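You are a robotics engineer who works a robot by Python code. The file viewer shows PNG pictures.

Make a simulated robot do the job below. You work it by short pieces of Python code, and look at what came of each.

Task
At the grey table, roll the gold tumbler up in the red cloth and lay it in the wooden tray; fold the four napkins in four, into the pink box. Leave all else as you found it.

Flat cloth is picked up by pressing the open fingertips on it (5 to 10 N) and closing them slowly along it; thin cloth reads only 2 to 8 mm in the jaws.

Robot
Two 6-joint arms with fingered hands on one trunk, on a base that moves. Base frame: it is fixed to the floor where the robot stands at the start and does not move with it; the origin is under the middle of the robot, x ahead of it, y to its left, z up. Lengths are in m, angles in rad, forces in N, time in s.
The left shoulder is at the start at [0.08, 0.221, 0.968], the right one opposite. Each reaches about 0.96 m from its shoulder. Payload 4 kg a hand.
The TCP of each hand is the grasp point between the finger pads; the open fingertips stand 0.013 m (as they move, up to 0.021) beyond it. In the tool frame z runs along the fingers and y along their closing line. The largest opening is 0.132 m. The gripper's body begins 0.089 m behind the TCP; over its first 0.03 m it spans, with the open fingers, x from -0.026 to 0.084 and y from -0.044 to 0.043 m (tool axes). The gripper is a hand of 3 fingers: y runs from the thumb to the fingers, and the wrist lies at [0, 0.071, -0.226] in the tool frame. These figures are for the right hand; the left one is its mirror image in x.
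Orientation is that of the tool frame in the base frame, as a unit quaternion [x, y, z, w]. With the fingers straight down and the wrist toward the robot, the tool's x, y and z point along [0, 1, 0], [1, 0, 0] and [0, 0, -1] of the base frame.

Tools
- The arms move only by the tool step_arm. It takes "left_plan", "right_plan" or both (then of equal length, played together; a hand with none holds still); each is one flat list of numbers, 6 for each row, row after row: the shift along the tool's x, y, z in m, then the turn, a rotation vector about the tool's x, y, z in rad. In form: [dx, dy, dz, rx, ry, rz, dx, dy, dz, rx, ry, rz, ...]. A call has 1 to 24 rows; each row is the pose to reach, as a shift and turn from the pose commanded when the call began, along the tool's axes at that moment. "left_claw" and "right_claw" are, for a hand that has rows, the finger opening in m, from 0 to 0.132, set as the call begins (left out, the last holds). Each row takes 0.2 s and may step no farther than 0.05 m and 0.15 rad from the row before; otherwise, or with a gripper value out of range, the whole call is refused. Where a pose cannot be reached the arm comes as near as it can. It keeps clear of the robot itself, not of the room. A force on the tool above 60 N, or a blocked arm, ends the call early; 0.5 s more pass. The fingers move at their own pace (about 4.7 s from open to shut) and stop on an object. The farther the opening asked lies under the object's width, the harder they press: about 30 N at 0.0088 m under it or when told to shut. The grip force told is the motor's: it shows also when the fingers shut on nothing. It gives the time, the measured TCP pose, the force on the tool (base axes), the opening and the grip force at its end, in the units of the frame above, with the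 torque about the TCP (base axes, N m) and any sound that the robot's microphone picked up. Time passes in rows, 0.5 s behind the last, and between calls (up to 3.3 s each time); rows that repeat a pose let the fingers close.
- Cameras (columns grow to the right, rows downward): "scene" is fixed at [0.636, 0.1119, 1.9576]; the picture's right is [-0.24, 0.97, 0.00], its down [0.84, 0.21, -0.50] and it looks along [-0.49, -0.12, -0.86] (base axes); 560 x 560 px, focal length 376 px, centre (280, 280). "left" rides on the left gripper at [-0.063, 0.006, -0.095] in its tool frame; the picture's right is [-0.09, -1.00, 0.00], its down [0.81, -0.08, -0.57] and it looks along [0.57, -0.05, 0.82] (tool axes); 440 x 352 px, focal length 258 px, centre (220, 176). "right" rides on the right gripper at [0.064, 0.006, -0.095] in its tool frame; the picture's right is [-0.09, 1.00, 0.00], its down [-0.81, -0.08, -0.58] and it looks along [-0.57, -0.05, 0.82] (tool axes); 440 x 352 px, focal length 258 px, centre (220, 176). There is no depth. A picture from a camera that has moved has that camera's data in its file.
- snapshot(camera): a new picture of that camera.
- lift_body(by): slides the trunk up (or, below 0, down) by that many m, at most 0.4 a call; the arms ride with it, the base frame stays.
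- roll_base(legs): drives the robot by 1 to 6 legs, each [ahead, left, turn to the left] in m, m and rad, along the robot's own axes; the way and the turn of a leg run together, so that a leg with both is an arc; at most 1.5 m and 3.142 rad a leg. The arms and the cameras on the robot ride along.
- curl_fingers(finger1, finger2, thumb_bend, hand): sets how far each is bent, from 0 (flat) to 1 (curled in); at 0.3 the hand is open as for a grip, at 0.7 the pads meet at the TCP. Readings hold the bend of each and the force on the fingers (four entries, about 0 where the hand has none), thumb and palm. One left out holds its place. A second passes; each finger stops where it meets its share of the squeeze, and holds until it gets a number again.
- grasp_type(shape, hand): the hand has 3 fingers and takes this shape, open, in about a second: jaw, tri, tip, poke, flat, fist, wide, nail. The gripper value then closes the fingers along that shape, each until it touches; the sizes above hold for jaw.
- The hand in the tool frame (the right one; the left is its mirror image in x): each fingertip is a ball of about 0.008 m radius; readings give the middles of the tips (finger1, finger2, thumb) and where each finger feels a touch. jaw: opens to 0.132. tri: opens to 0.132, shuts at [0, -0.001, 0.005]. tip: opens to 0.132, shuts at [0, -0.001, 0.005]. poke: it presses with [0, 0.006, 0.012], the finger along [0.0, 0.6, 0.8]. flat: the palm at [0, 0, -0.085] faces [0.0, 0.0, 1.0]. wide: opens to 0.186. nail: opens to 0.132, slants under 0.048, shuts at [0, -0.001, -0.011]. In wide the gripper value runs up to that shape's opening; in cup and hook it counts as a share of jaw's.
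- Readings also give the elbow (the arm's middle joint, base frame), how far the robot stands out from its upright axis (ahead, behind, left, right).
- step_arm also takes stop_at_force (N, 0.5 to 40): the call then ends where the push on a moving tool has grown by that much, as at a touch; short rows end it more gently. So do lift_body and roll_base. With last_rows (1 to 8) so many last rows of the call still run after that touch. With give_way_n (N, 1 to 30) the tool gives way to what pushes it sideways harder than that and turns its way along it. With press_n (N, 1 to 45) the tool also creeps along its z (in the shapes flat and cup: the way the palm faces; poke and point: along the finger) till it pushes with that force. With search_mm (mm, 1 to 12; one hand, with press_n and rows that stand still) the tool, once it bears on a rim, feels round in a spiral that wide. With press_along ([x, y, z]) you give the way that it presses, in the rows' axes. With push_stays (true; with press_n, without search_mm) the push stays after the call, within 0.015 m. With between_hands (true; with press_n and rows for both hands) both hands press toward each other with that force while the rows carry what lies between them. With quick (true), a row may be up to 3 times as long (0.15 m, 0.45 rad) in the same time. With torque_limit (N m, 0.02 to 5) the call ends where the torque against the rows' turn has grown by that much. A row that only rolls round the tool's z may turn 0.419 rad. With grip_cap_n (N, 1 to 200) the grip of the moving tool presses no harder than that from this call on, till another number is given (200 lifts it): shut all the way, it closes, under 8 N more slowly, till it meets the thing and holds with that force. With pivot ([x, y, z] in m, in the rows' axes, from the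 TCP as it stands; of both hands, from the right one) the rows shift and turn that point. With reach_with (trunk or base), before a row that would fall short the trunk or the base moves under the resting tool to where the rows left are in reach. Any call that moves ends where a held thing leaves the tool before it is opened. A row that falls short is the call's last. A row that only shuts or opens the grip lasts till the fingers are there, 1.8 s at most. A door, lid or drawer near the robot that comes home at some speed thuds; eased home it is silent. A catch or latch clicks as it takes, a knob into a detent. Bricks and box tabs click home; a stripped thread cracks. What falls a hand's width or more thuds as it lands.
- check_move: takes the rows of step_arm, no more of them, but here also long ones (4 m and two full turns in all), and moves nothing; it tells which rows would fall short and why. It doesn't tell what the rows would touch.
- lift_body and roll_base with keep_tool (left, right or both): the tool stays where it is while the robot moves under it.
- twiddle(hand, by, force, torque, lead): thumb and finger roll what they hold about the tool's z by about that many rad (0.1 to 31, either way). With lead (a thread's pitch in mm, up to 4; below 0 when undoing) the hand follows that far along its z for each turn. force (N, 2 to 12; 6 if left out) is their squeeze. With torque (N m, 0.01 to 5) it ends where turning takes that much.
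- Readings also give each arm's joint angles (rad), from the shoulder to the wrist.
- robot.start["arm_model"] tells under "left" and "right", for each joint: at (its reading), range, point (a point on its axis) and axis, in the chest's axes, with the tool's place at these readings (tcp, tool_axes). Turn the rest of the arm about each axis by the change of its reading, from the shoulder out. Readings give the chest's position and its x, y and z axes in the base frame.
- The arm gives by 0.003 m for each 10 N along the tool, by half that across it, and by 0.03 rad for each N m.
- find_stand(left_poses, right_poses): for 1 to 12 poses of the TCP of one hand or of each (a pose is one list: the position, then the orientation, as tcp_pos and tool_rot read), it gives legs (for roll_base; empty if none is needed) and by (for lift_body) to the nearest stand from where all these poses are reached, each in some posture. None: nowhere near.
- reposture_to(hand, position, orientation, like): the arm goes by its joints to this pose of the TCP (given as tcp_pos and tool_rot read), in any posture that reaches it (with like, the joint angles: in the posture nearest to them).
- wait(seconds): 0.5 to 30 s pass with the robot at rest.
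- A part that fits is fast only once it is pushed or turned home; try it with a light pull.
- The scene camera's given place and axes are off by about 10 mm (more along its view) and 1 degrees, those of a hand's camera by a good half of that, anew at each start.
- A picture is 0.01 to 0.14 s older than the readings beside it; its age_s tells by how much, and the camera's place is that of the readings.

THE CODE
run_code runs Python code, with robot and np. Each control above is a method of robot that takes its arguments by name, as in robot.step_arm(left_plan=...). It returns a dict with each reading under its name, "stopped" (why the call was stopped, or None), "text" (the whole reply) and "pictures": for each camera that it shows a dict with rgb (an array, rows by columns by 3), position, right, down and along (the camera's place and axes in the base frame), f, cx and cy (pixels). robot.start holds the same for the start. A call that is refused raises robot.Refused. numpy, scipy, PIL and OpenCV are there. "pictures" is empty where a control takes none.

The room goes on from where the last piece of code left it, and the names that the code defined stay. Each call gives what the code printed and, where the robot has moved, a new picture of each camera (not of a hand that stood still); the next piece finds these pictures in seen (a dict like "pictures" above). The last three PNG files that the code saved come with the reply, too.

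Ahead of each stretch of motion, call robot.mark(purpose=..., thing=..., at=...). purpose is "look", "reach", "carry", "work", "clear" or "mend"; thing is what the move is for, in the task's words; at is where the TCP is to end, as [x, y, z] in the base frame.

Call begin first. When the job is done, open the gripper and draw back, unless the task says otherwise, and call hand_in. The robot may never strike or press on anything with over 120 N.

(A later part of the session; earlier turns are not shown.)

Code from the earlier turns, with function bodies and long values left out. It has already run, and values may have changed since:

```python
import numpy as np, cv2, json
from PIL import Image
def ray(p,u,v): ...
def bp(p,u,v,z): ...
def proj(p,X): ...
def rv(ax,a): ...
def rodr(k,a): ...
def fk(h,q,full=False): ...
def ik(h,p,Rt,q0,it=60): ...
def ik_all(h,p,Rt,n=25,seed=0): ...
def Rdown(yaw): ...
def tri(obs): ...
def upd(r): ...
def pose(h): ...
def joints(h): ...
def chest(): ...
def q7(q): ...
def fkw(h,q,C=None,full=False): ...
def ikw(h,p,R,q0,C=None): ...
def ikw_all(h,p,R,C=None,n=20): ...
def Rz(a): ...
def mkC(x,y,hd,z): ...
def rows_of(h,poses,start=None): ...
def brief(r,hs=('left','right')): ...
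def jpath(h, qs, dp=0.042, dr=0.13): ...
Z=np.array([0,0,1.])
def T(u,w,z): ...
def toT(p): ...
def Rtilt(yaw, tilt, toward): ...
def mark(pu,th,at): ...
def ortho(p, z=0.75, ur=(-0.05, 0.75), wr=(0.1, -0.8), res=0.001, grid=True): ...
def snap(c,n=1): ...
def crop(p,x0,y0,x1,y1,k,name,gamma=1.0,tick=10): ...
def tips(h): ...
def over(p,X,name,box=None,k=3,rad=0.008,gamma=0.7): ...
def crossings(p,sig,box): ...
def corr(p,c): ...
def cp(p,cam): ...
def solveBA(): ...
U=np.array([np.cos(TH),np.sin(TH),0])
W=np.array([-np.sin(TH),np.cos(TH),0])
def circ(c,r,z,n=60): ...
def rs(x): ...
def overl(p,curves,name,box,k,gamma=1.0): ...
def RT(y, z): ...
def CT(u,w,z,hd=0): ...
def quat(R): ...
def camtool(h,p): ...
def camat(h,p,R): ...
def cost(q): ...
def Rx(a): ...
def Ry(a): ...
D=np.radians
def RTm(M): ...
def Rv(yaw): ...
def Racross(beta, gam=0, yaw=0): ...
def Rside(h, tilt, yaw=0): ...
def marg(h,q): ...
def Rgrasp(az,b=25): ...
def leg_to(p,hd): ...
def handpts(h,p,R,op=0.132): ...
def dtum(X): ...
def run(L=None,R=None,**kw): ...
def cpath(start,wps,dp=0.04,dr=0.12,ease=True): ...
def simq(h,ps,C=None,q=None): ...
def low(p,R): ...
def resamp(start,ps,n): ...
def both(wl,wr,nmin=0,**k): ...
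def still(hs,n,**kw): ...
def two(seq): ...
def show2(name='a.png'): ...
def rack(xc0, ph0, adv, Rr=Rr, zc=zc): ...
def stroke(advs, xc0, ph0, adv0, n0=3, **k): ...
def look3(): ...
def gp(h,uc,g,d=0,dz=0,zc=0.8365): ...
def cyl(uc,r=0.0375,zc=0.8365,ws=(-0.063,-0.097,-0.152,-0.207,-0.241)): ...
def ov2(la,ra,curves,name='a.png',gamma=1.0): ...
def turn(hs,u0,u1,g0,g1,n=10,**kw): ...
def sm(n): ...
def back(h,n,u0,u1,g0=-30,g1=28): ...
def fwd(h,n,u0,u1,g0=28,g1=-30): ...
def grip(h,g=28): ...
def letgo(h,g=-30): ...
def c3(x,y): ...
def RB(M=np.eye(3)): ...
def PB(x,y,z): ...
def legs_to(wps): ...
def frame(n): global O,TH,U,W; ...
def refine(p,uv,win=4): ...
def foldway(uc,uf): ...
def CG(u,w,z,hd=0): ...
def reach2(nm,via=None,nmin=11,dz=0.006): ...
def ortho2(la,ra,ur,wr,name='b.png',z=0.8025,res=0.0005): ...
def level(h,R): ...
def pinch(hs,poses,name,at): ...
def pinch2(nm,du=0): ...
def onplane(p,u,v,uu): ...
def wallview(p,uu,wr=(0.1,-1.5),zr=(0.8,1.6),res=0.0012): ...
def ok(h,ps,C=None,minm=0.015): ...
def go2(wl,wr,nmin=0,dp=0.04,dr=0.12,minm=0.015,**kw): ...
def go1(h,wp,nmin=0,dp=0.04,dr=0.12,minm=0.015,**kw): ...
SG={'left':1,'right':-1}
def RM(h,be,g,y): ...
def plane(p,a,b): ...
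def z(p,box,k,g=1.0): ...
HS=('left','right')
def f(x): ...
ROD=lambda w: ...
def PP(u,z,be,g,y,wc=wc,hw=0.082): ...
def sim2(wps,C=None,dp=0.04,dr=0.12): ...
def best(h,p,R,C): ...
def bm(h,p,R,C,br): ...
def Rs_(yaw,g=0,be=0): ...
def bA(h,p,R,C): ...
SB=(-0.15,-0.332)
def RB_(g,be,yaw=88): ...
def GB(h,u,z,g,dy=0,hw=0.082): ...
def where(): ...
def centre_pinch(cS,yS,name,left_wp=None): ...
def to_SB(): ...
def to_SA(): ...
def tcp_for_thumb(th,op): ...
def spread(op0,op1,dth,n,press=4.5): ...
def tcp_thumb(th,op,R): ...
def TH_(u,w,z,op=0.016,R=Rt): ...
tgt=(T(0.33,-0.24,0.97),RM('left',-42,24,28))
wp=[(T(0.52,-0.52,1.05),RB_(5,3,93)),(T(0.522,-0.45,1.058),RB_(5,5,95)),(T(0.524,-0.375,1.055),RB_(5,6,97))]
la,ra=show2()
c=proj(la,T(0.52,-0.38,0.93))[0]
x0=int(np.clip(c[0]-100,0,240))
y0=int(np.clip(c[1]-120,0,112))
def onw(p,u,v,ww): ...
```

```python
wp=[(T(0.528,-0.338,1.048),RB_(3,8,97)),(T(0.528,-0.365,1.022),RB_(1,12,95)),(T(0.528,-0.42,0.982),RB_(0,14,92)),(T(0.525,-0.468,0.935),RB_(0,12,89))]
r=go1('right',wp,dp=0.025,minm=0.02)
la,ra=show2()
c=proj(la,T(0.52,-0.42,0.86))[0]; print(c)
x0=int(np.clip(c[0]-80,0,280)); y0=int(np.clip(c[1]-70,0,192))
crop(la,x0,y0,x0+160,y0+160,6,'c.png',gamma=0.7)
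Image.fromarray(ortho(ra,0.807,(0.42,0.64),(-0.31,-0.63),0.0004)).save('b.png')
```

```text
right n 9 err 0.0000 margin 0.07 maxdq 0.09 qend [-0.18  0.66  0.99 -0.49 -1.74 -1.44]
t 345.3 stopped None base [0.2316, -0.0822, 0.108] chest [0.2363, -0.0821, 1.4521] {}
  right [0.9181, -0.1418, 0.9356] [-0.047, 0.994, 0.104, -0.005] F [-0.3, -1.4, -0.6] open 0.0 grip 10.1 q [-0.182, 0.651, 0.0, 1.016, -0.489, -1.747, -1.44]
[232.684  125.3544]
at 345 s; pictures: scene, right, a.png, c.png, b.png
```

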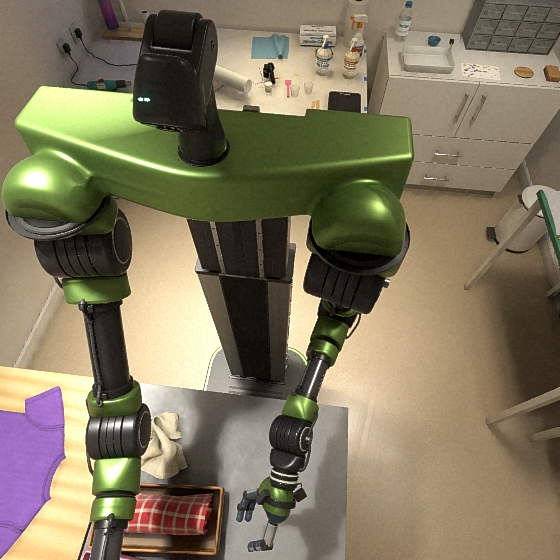

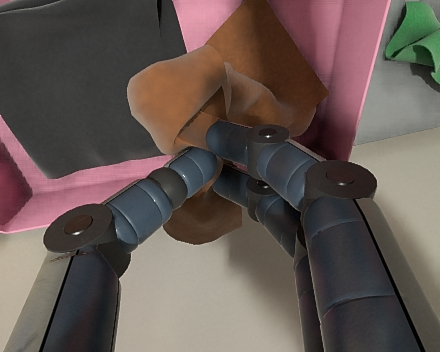

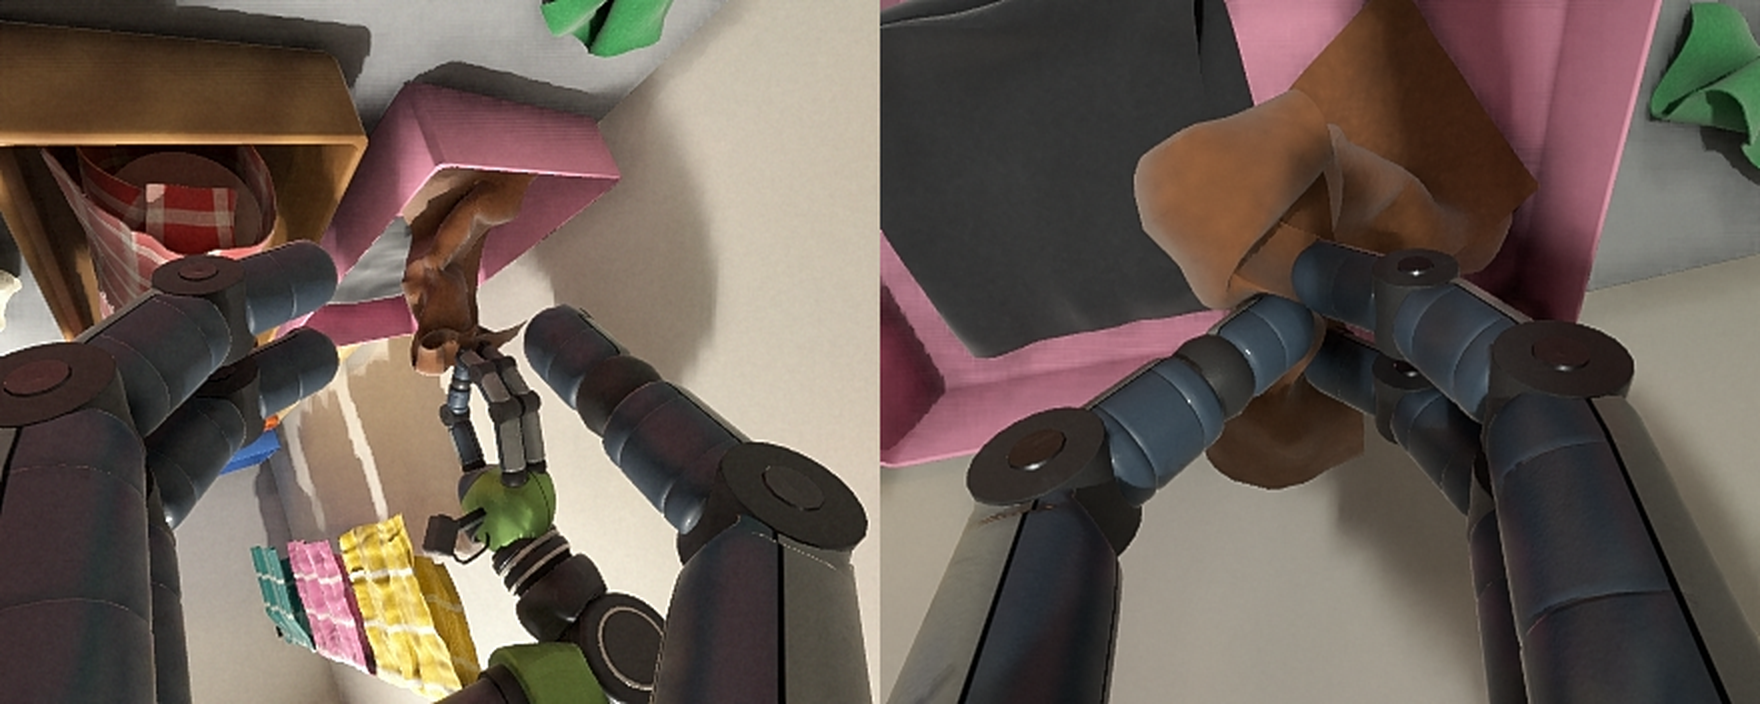

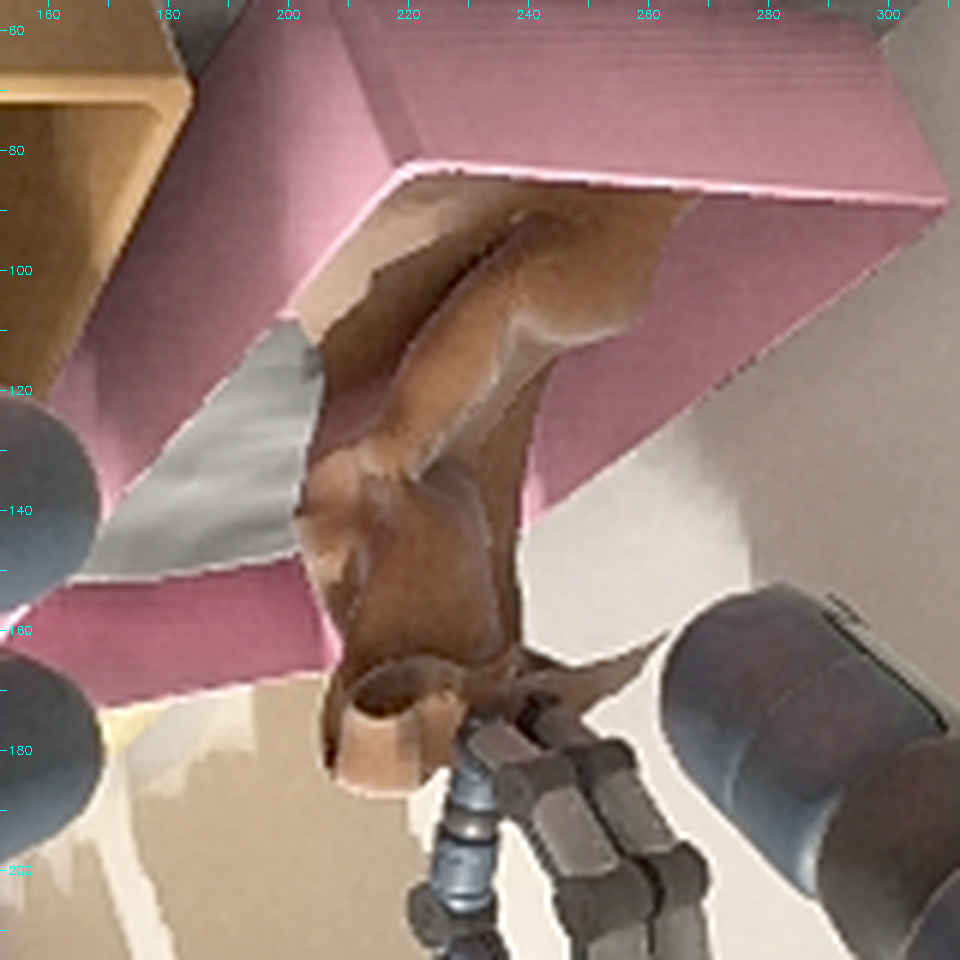

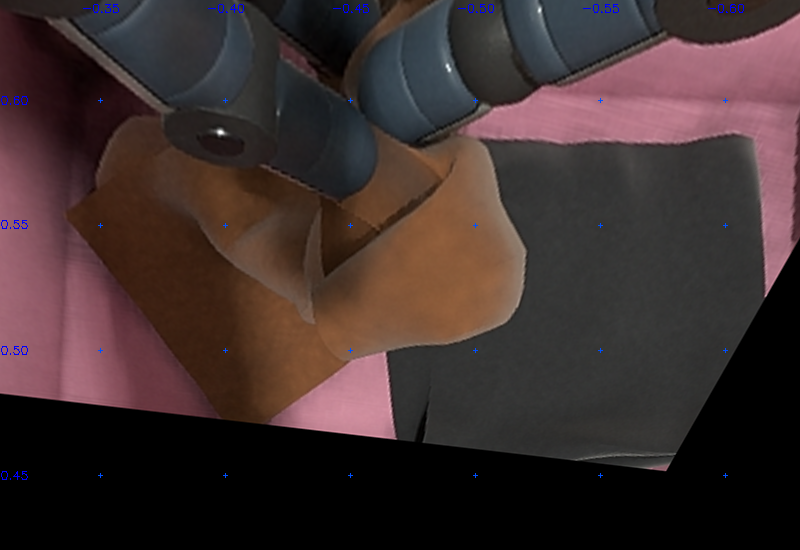

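```python
for C,nm in[(chest(),'SB'),(CT(-0.275,-0.185,1.452),'SA')]:
    print(nm)
    for u in(0.2,0.29):
        for wc_ in(-0.17,-0.215):
            print(' pinch',u,wc_,[[bA(h,T(u,wc_+SG[h]*0.043,0.815),RM(h,-5,0,y),C) for y in(0,6,12)] for h in HS])
    print(' lay1',[bA('right',T(u,-0.215,z_),RM('right',0,g,0),C) for u,z_,g in[(0.46,1.04,20),(0.3,0.93,25),(0.18,0.826,20),(0.1,0.826,20)]])
for cz in(1.3,1.38,1.452):
  for wc_ in(-0.40,-0.54):
    C=CT(*SB,cz); print(cz,wc_,[[bA(h,T(u,wc_+SG[h]*0.043,z_),RM(h,-8,g,y),C) for u,z_,g in[(0.40,0.97,5),(0.565,0.83,8),(0.59,0.94,25),(0.475,0.835,10)]] for h,y in(('left',0),('right',10))])
```

```text
SB
 pinch 0.2 -0.17 [[-0.055, 0.02, 0.22], [0.84, 0.77, 0.7]]
 pinch 0.2 -0.215 [[0.14, 0.33, 0.52], [0.87, 0.81, 0.74]]
 pinch 0.29 -0.17 [[-0.049, 0.01, 0.19], [0.88, 0.9, 0.84]]
 pinch 0.29 -0.215 [[0.05, 0.22, 0.38], [0.79, 0.91, 0.86]]
 lay1 [0.57, 0.84, 0.59, 0.37]
SA
 pinch 0.2 -0.17 [[0.39, 0.54, 0.68], [0.48, 0.63, 0.76]]
 pinch 0.2 -0.215 [[0.52, 0.67, 0.8], [0.34, 0.5, 0.64]]
 pinch 0.29 -0.17 [[0.3, 0.45, 0.6], [0.38, 0.54, 0.68]]
 pinch 0.29 -0.215 [[0.42, 0.57, 0.71], [0.26, 0.41, 0.56]]
 lay1 [0.27, 0.6, 0.87, 0.75]
1.3 -0.4 [[0.3, 0.33, 0.32, 0.37], [0.23, 0.28, 0.28, 0.3]]
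1.3 -0.54 [[0.46, 0.65, 0.63, 0.65], [-0.002, -0.003, -0.003, -0.007]]
1.38 -0.4 [[0.36, 0.4, 0.42, 0.45], [0.28, 0.34, 0.37, 0.36]]
1.38 -0.54 [[0.59, -0.008, 0.81, 0.79], [-0.007, -0.007, -0.004, -0.012]]
1.452 -0.4 [[0.41, 0.54, 0.57, 0.56], [0.32, 0.44, 0.49, 0.45]]
1.452 -0.54 [[0.67, -0.064, 0.62, 0.69], [-0.011, -0.014, -0.006, -0.018]]
at 345 s; pictures: none, as the robot has not moved
```

```python
mark('mend','brown napkin',T(0.15,-0.21,0.826))
wr_=[(T(0.52,-0.43,1.0),RB_(3,8,94)),(T(0.50,-0.385,1.065),RB_(8,4,106)),(T(0.46,-0.31,1.09),RTm(Ry(-D(14))@Rv(135))),(T(0.445,-0.23,1.085),RM('right',0,20,12)),(T(0.445,-0.21,1.06),RM('right',0,22,0))]
wl_=[(T(0.27,-0.12,0.97),RM('left',-30,24,28)),(T(0.25,-0.05,0.97),RM('left',-28,24,34))]
b=cpath(pose('right'),wr_,dp=0.03,dr=0.13); a=cpath(pose('left'),wl_); a=a+[a[-1]]*(len(b)-len(a))
assert ok('left',a) and ok('right',b)
r=run(L=a,R=b)
la,ra=show2()
```

```text
left n 17 err 0.0607 margin 0.00 maxdq 0.29 qend [ 0.46 -0.63  2.3   0.5  -0.53 -3.  ]
Traceback (most recent call last):
  File "code151", line 5, in <module>
    assert ok('left',a) and ok('right',b)
           ^^^^^^^^^^^^^^^^^^^^^^^^^^^^^^
AssertionError
at 345 s; pictures: none, as the robot has not moved
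```

```python
wl_=[(T(0.28,-0.15,0.965),RM('left',-25,24,28)),(T(0.265,-0.085,0.955),RM('left',-16,24,30))]
a=cpath(pose('left'),wl_); a=a+[a[-1]]*(len(b)-len(a))
assert ok('left',a) and ok('right',b)
r=run(L=a,R=b)
la,ra=show2()
```

```text
left n 17 err 0.0000 margin 0.28 maxdq 0.11 qend [ 0.02 -0.59  2.28 -0.44 -0.61 -2.38]
right n 17 err 0.0000 margin 0.10 maxdq 0.11 qend [-0.76  0.39  1.65 -0.71 -1.21 -2.43]
t 349.8 stopped None base [0.2316, -0.0822, 0.108] chest [0.235, -0.0812, 1.4521] {}
  left [0.616, 0.2104, 0.9548] [0.851, -0.462, 0.218, -0.123] F [0.9, -0.1, 0.2] open 0.0442 grip 0.1 q [0.028, -0.588, 0.0, 2.283, -0.433, -0.6, -2.384]
  right [0.8083, 0.1064, 1.0595] [0.734, -0.652, 0.128, -0.142] F [-1.1, 0.3, 0.2] open 0.0 grip 9.5 q [-0.761, 0.387, 0.0, 1.66, -0.707, -1.208, -2.433]
at 350 s; pictures: scene, right, left, a.png
```

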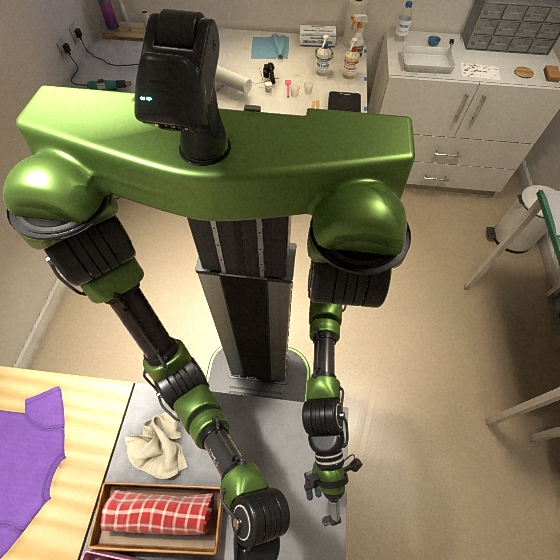

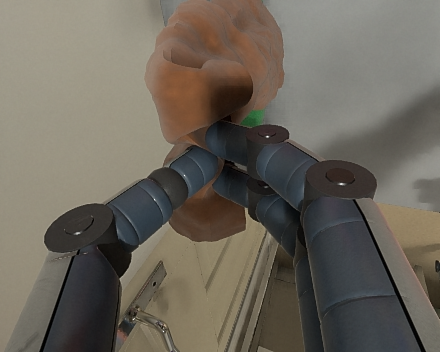

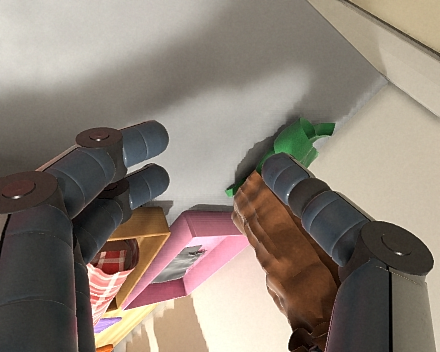

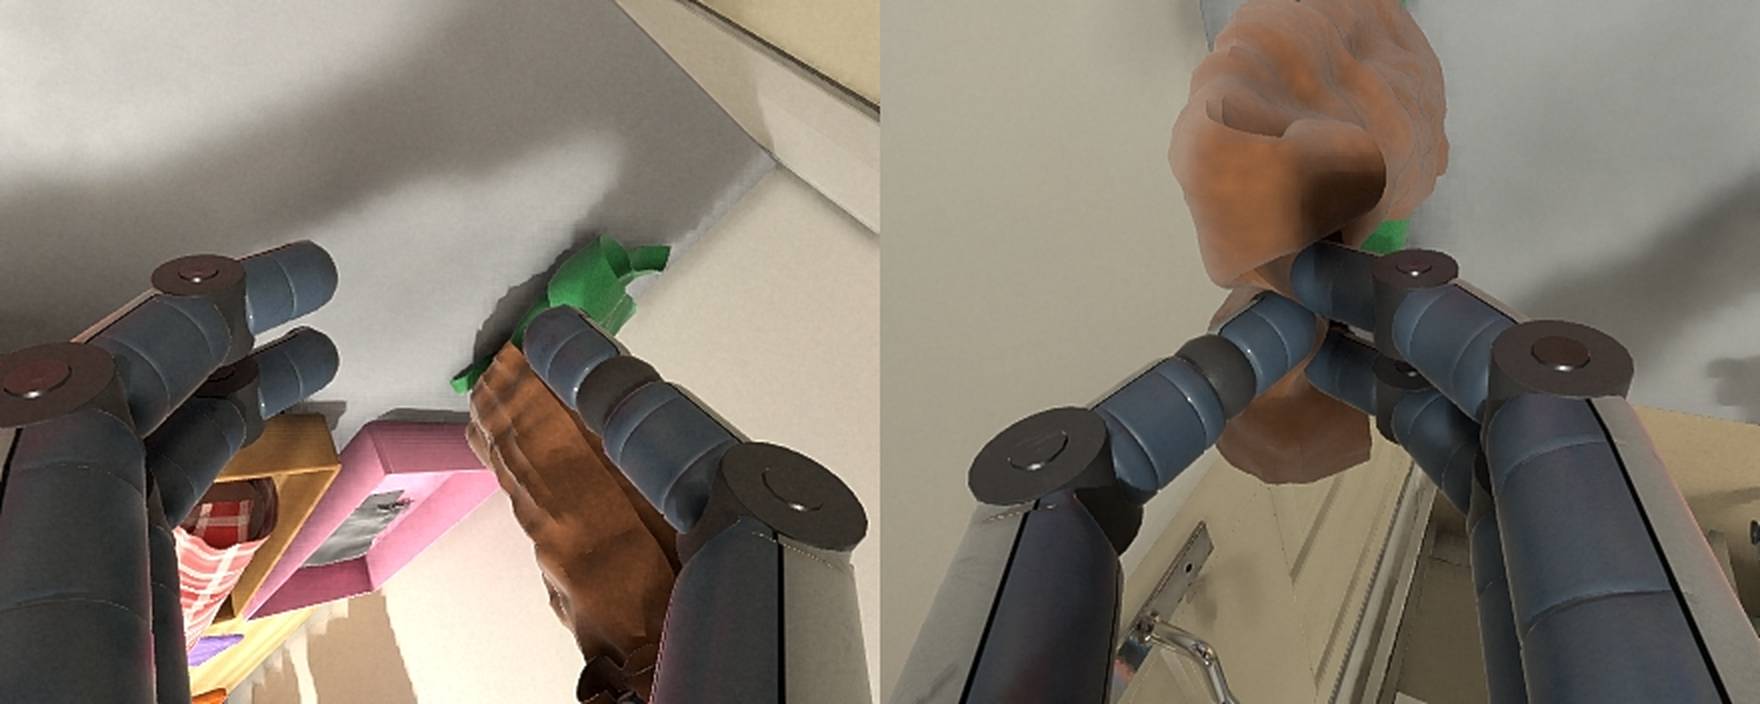

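```python
wp=[(T(0.425,-0.21,1.03),RM('right',0,24,0)),(T(0.335,-0.21,0.985),RM('right',0,28,0)),(T(0.245,-0.21,0.912),RM('right',0,28,0)),(T(0.175,-0.21,0.848),RM('right',0,22,0)),(T(0.14,-0.21,0.824),RM('right',0,16,0))]
r=go1('right',wp,dp=0.03)
la,ra=show2()
Sx=cp(snap('scene'),'scene')
Image.fromarray(np.hstack([ortho(p,0.804,(0.05,0.47),(-0.05,-0.35),0.0006) for p in(la,Sx,ra)])).save('b.png')
```

```text
right n 14 err 0.0000 margin 0.52 maxdq 0.07 qend [-1.35 -0.07  1.59 -0.97 -1.36 -1.66]
t 354.6 stopped None base [0.2316, -0.0822, 0.108] chest [0.2338, -0.0817, 1.4521] {}
  right [0.5054, 0.0706, 0.8236] [0.739, -0.659, 0.093, -0.104] F [-0.5, 0.0, -0.1] open 0.0 grip 9.7 q [-1.349, -0.072, 0.0, 1.595, -0.974, -1.36, -1.656]
at 355 s; pictures: scene, right, a.png, b.png
```

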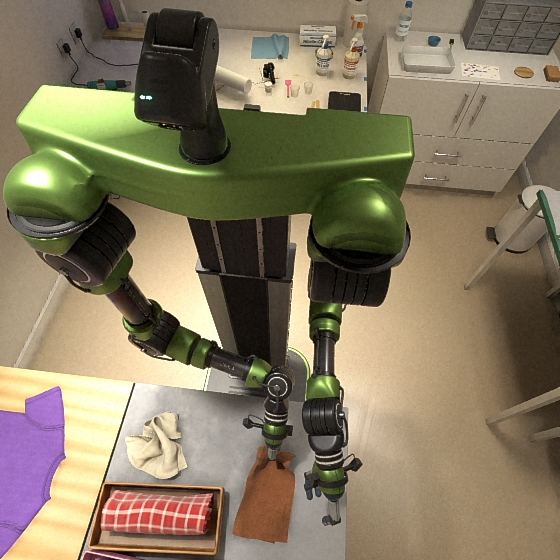

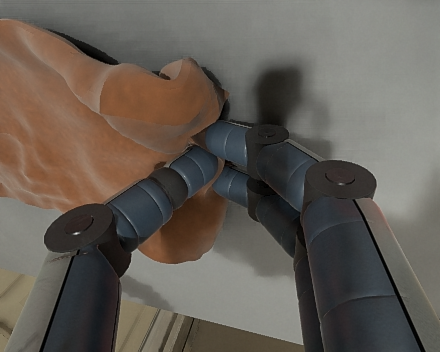

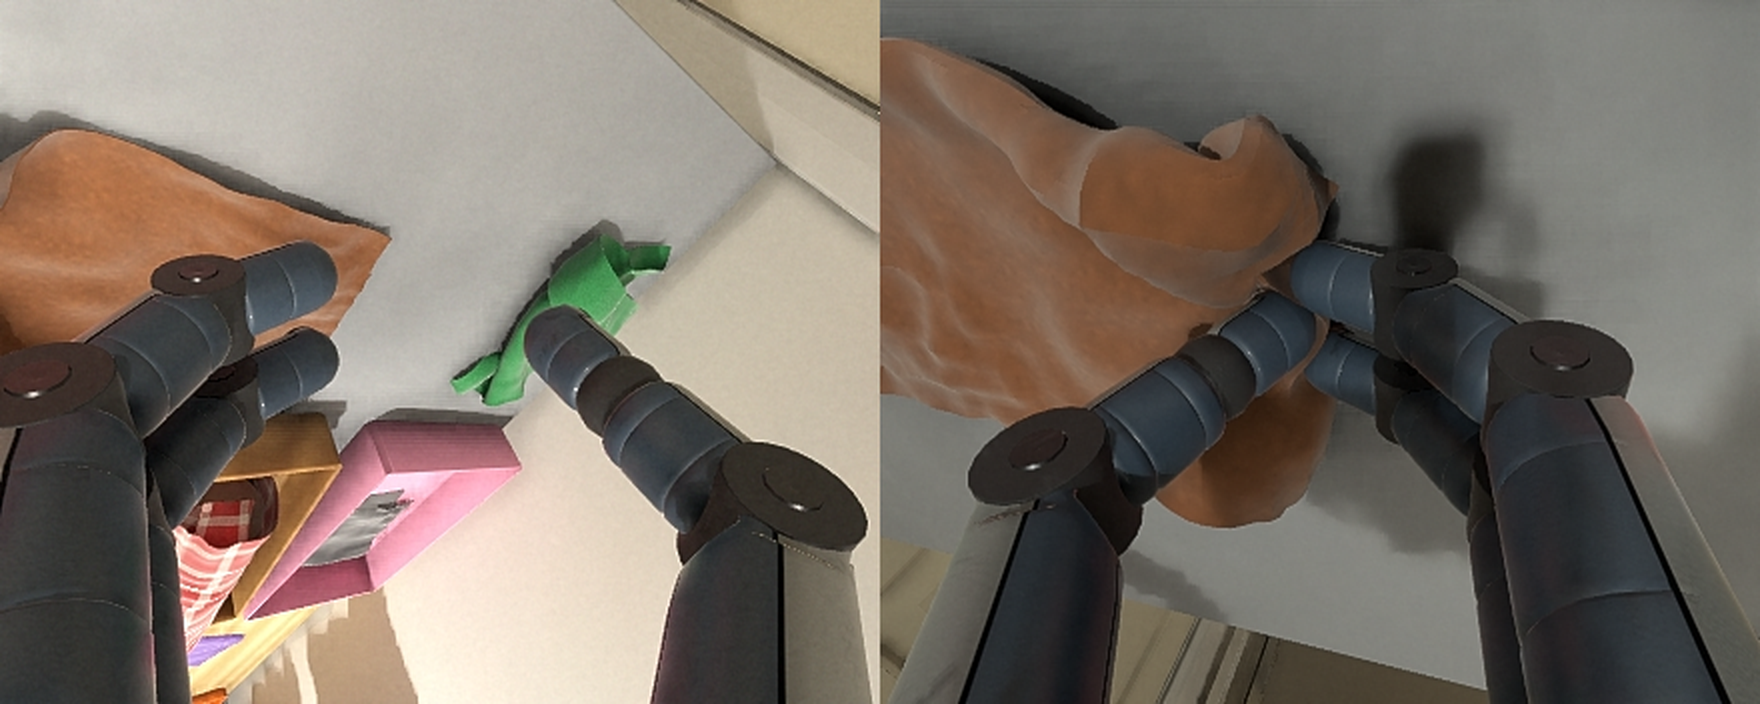

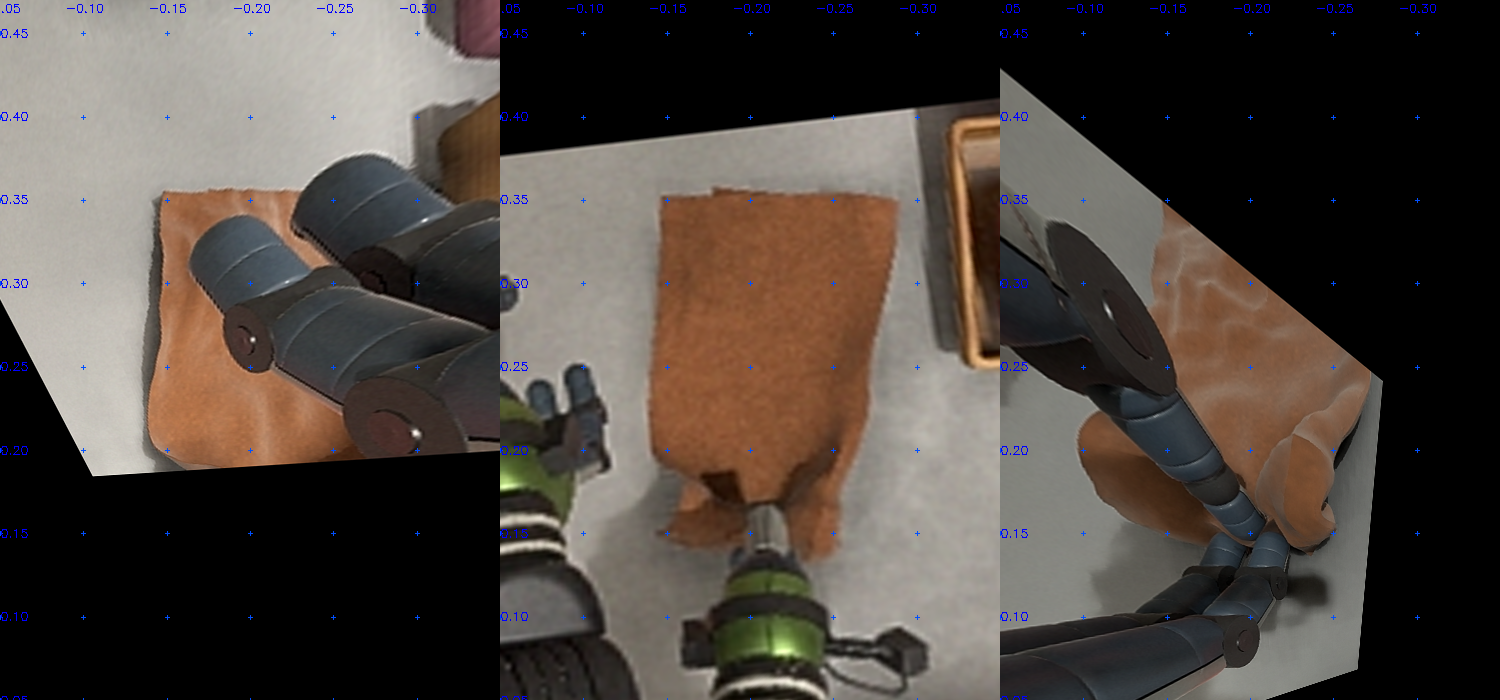

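```python
Rr=RM('right',0,14,0)
seq=[(T(u,-0.21,z_),Rr) for u,z_ in[(0.137,0.823),(0.132,0.823),(0.124,0.824),(0.113,0.826),(0.10,0.83),(0.088,0.84)]]
seq+=cpath(seq[-1],[(T(0.085,-0.23,0.88),Rr),(T(0.10,-0.26,0.93),RM('right',0,20,0))],dp=0.03)
assert ok('right',seq)
r=run(R=seq,right_claw=0.044)
la,ra=show2()
Sx=cp(snap('scene'),'scene')
Image.fromarray(np.hstack([ortho(p,0.804,(0.05,0.42),(-0.08,-0.33),0.00045) for p in(la,Sx,ra)])).save('b.png')
```

```text
right n 11 err 0.0000 margin 0.38 maxdq 0.09 qend [-1.48 -0.23  2.02 -1.04 -1.61 -1.81]
t 357.3 stopped None base [0.2316, -0.0822, 0.108] chest [0.2338, -0.0821, 1.4521] {}
  right [0.4718, 0.0176, 0.9302] [0.736, -0.655, 0.114, -0.13] F [-1.0, 0.2, -0.6] open 0.0442 grip 0.1 q [-1.487, -0.23, 0.0, 2.028, -1.04, -1.607, -1.808]
at 357 s; pictures: scene, right, a.png, b.png
```

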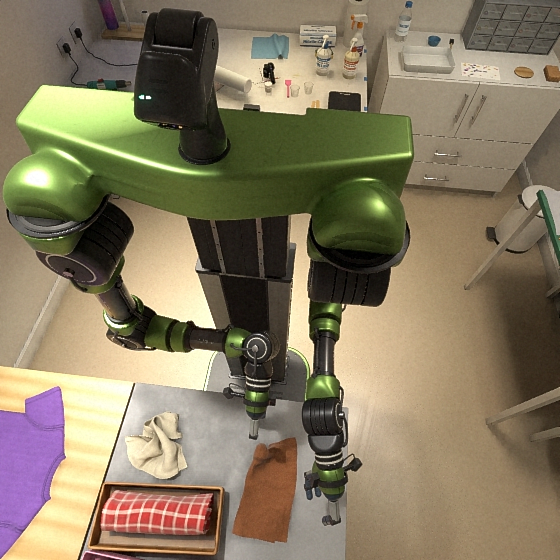

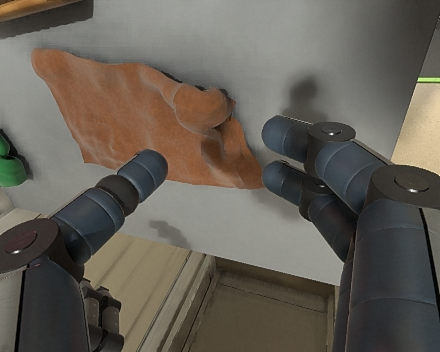

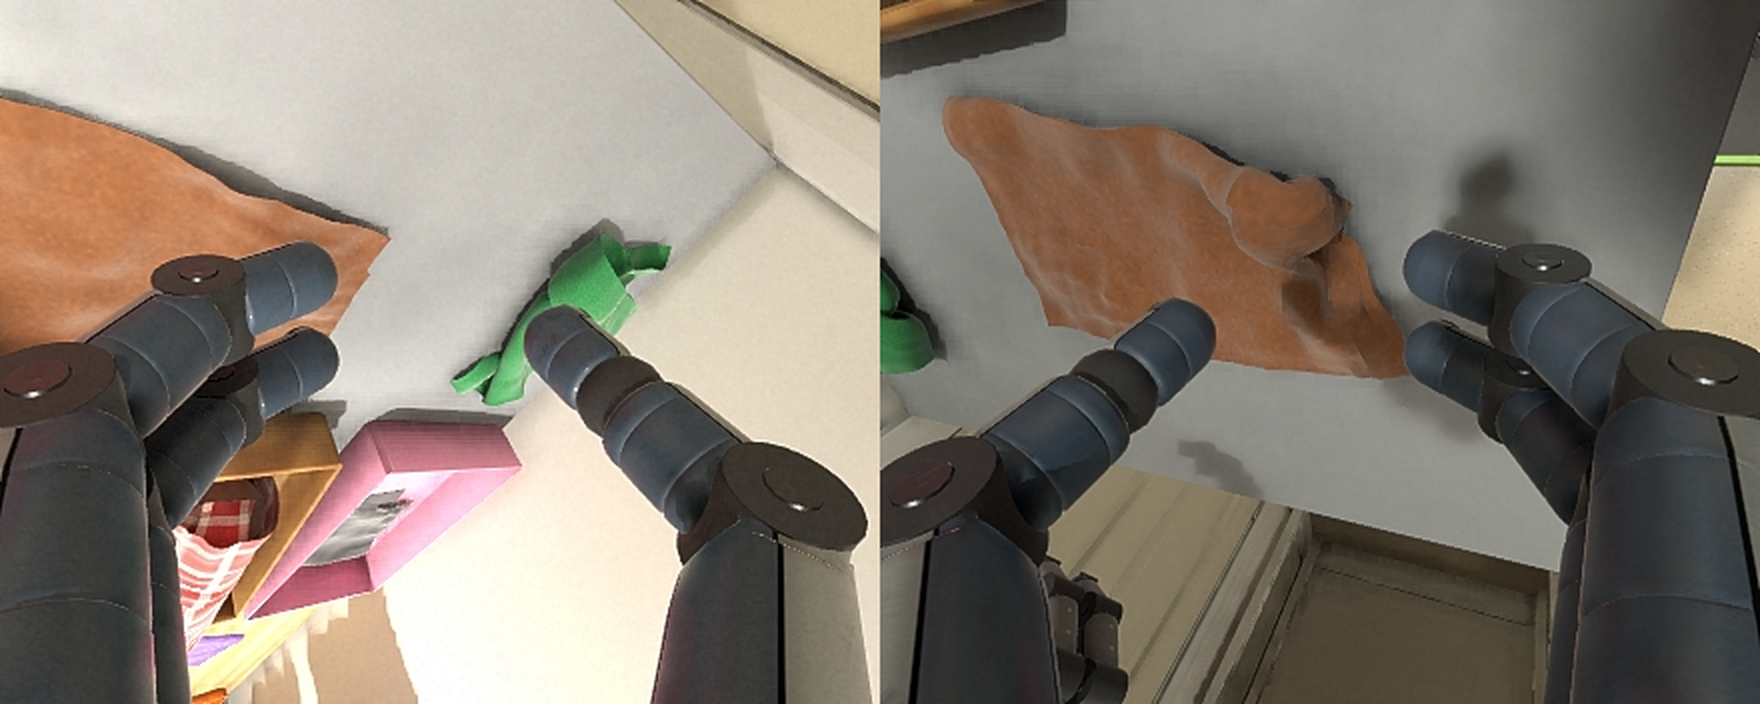

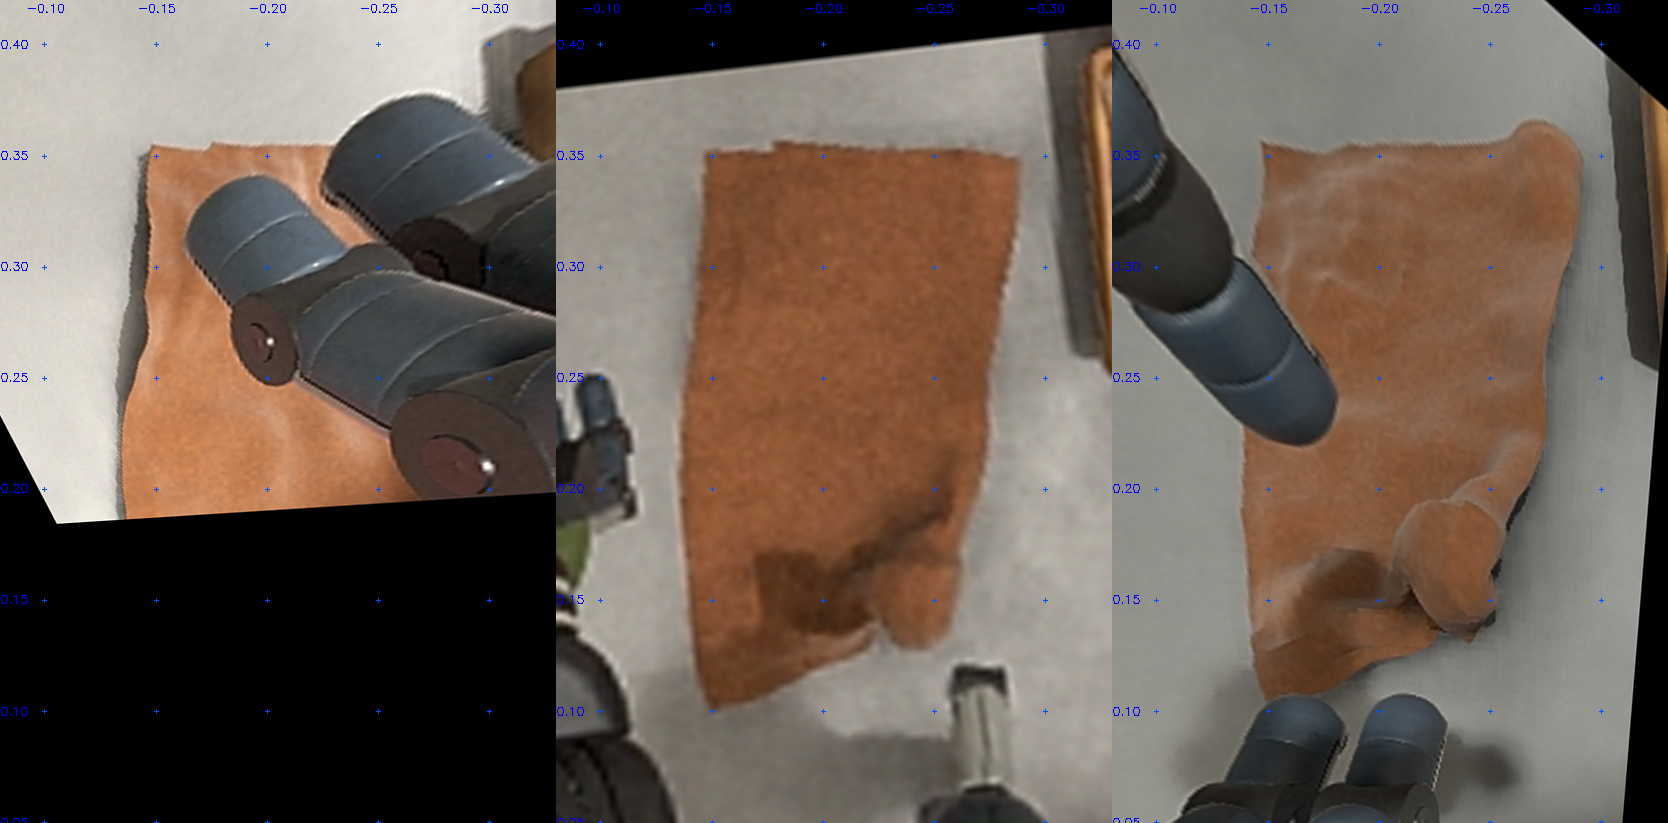

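```python
crop(ra,140,60,280,200,8,'a.png',gamma=0.75)
crop(Sx,235,425,305,495,14,'b.png',gamma=0.7)
```

```text
at 357 s; pictures: a.png, b.png
```

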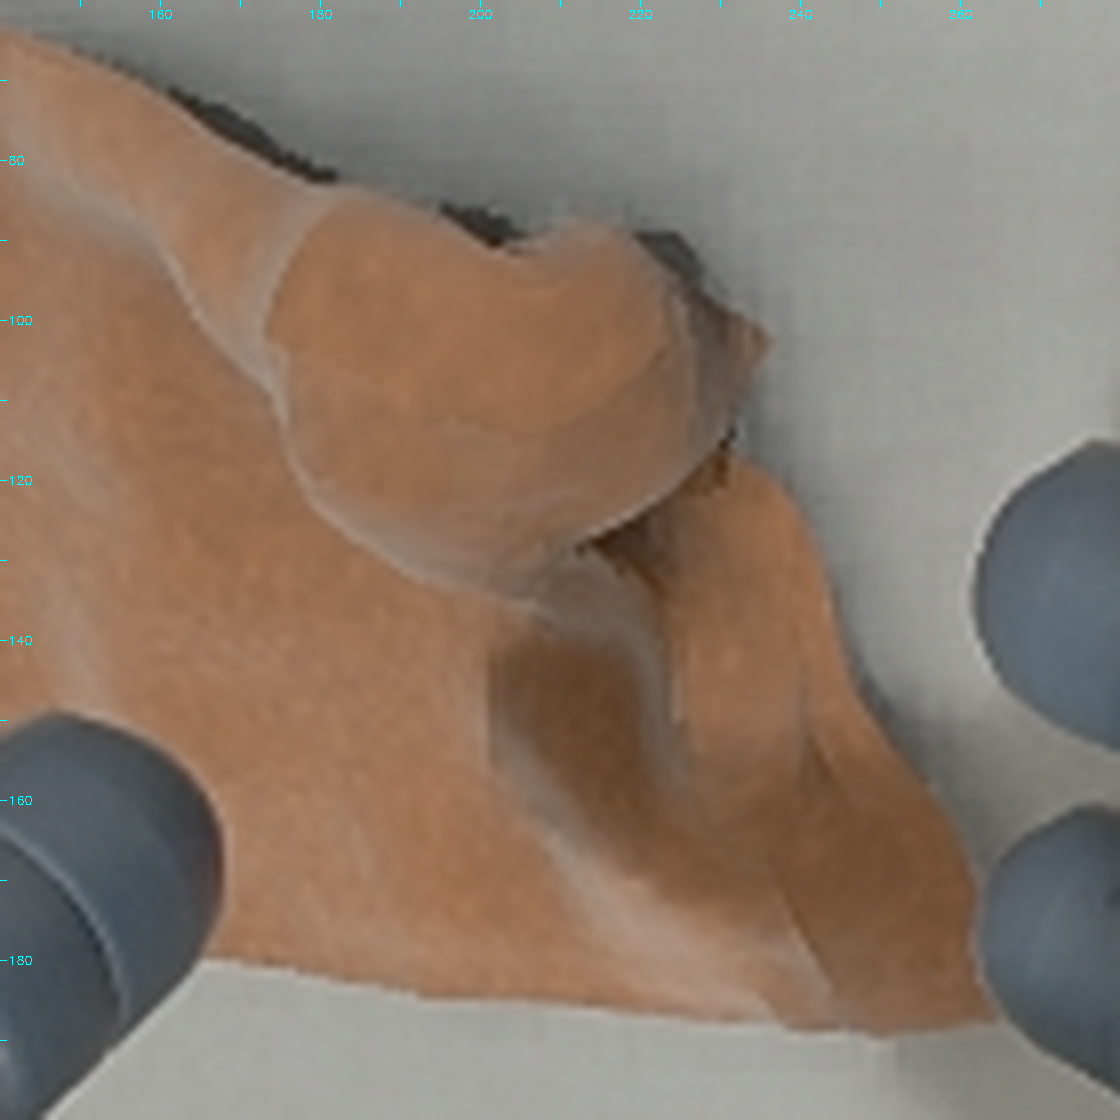

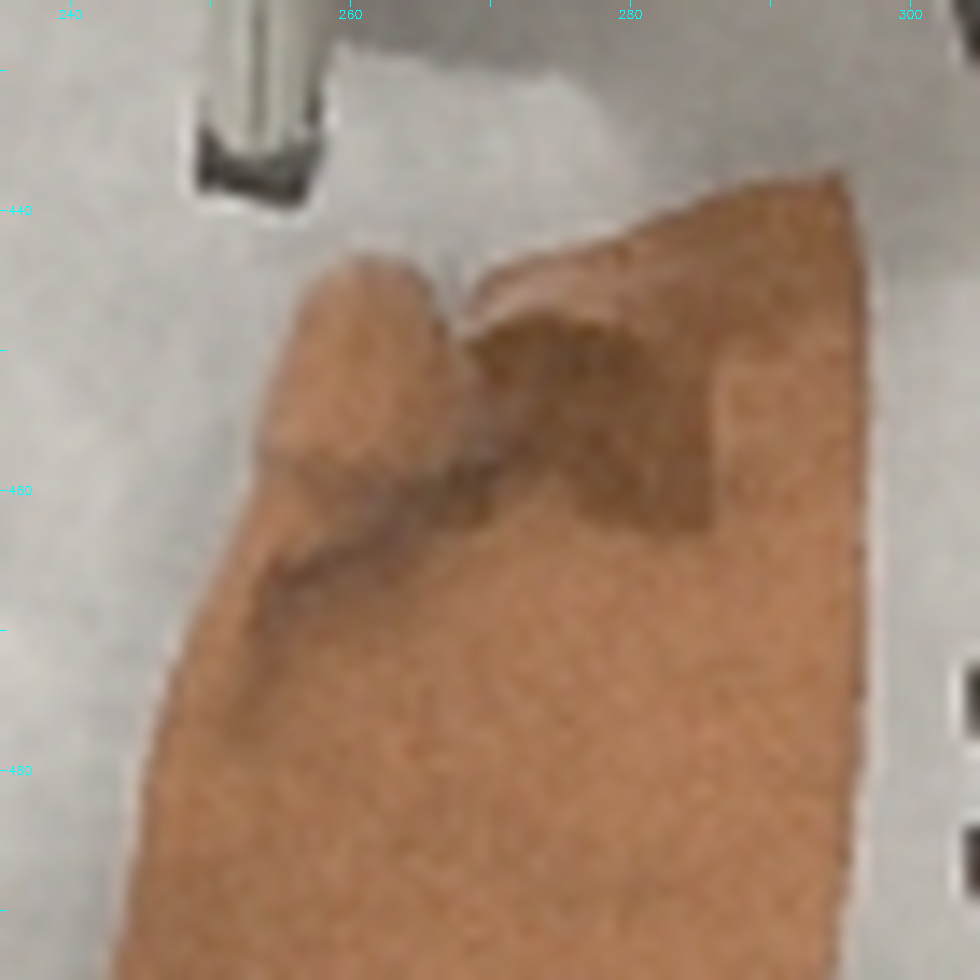

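```python
Rh=RM('left',-16,0,14); ph=T(0.262,-0.19,0.8165)
Rk=RM('right',-6,4,-30); pk0=T(0.205,-0.215,0.8165); pk1=T(0.10,-0.285,0.8165)
mark('mend','brown napkin',pk1)
wl_=[(T(0.262,-0.16,0.89),RM('left',-16,8,18)),(ph+Z*0.02,Rh),(ph+Z*0.004,Rh)]
wr_=[(T(0.16,-0.25,0.91),RM('right',-8,12,-18)),(pk0+Z*0.055+U*0.003,Rk),(pk0+Z*0.045+U*0.003,Rk)]
a,b=both(wl_,wr_,nmin=9)
print(ok('left',a),ok('right',b+cpath(b[-1],[(pk0,Rk),(pk1,Rk)])))
print(robot.check_move(left_plan=rows_of('left',a),right_plan=rows_of('right',b))['text'][:600])
```

```text
left n 9 err 0.0000 margin 0.30 maxdq 0.08 qend [-0.14 -0.34  1.88 -0.07 -0.8  -2.62]
right n 14 err 0.0000 margin 0.34 maxdq 0.16 qend [-1.09 -0.39  1.91 -0.42 -0.84 -2.37]
True True
every row is in reach
left fingertips at the last pose, as now bent (base frame): [[0.593, 0.105, 0.811], [0.601, 0.083, 0.818], [0.654, 0.116, 0.815]]
right fingertips at the last pose, as now bent (base frame): [[0.558, 0.047, 0.853], [0.543, 0.066, 0.855], [0.599, 0.092, 0.859]]
at 357 s; pictures: scene
```

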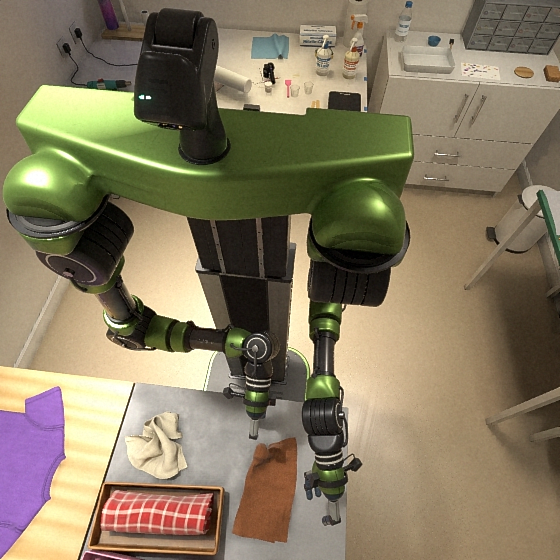

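```python
Rh=RM('left',-16,0,14); ph=T(0.29,-0.188,0.8175)
Rk=RM('right',-14,4,0); pk0=T(0.207,-0.215,0.8175); pk1=T(0.10,-0.285,0.8175)
wl_=[(T(0.285,-0.15,0.89),RM('left',-16,8,18)),(ph+Z*0.025,Rh),(ph+Z*0.003,Rh)]
wr_=[(T(0.15,-0.26,0.91),RM('right',-10,12,0)),(pk0+Z*0.06-W*0.012,Rk),(pk0+Z*0.03,Rk)]
r=go2(wl_,wr_,nmin=10,left_claw=0.0,right_claw=0.0,grip_cap_n=10)
r=still(['left'],4,press_n=9,push_stays=True)
for h in HS: print(toT(tips(h)).round(4).tolist())
la,ra=show2()
```

```text
left n 10 err 0.0000 margin 0.31 maxdq 0.09 qend [-0.12 -0.27  1.82 -0.05 -0.81 -2.65]
right n 10 err 0.0000 margin 0.46 maxdq 0.09 qend [-0.98 -0.11  1.74 -0.57 -1.06 -1.95]
t 359.9 stopped None base [0.2316, -0.0823, 0.108] chest [0.2348, -0.0819, 1.4521] {}
  left [0.6525, 0.111, 0.8195] [0.814, -0.565, 0.111, 0.079] F [-0.1, 0.6, 1.0] open 0.0 grip 3.0 q [-0.122, -0.274, 0.0, 1.829, -0.052, -0.817, -2.651]
  right [0.5733, 0.0736, 0.8473] [0.742, -0.658, -0.068, -0.107] F [-0.4, -1.5, -0.2] open 0.0 grip 2.6 q [-0.983, -0.112, 0.0, 1.751, -0.574, -1.058, -1.941]
t 361.0 stopped None base [0.2316, -0.0822, 0.108] chest [0.2339, -0.0821, 1.4522] {}
  left [0.6526, 0.1098, 0.8166] [0.814, -0.565, 0.112, 0.077] F [-1.7, 0.9, 6.4] open 0.0 grip 9.8 q [-0.127, -0.272, 0.0, 1.817, -0.059, -0.806, -2.644]
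[[0.284, -0.1791, 0.8091], [0.2894, -0.2021, 0.8162], [0.2926, -0.1887, 0.8139]]
[[0.2029, -0.2262, 0.8393], [0.2033, -0.2029, 0.8453], [0.2123, -0.2157, 0.8441]]
at 361 s; pictures: scene, right, left, a.png
```

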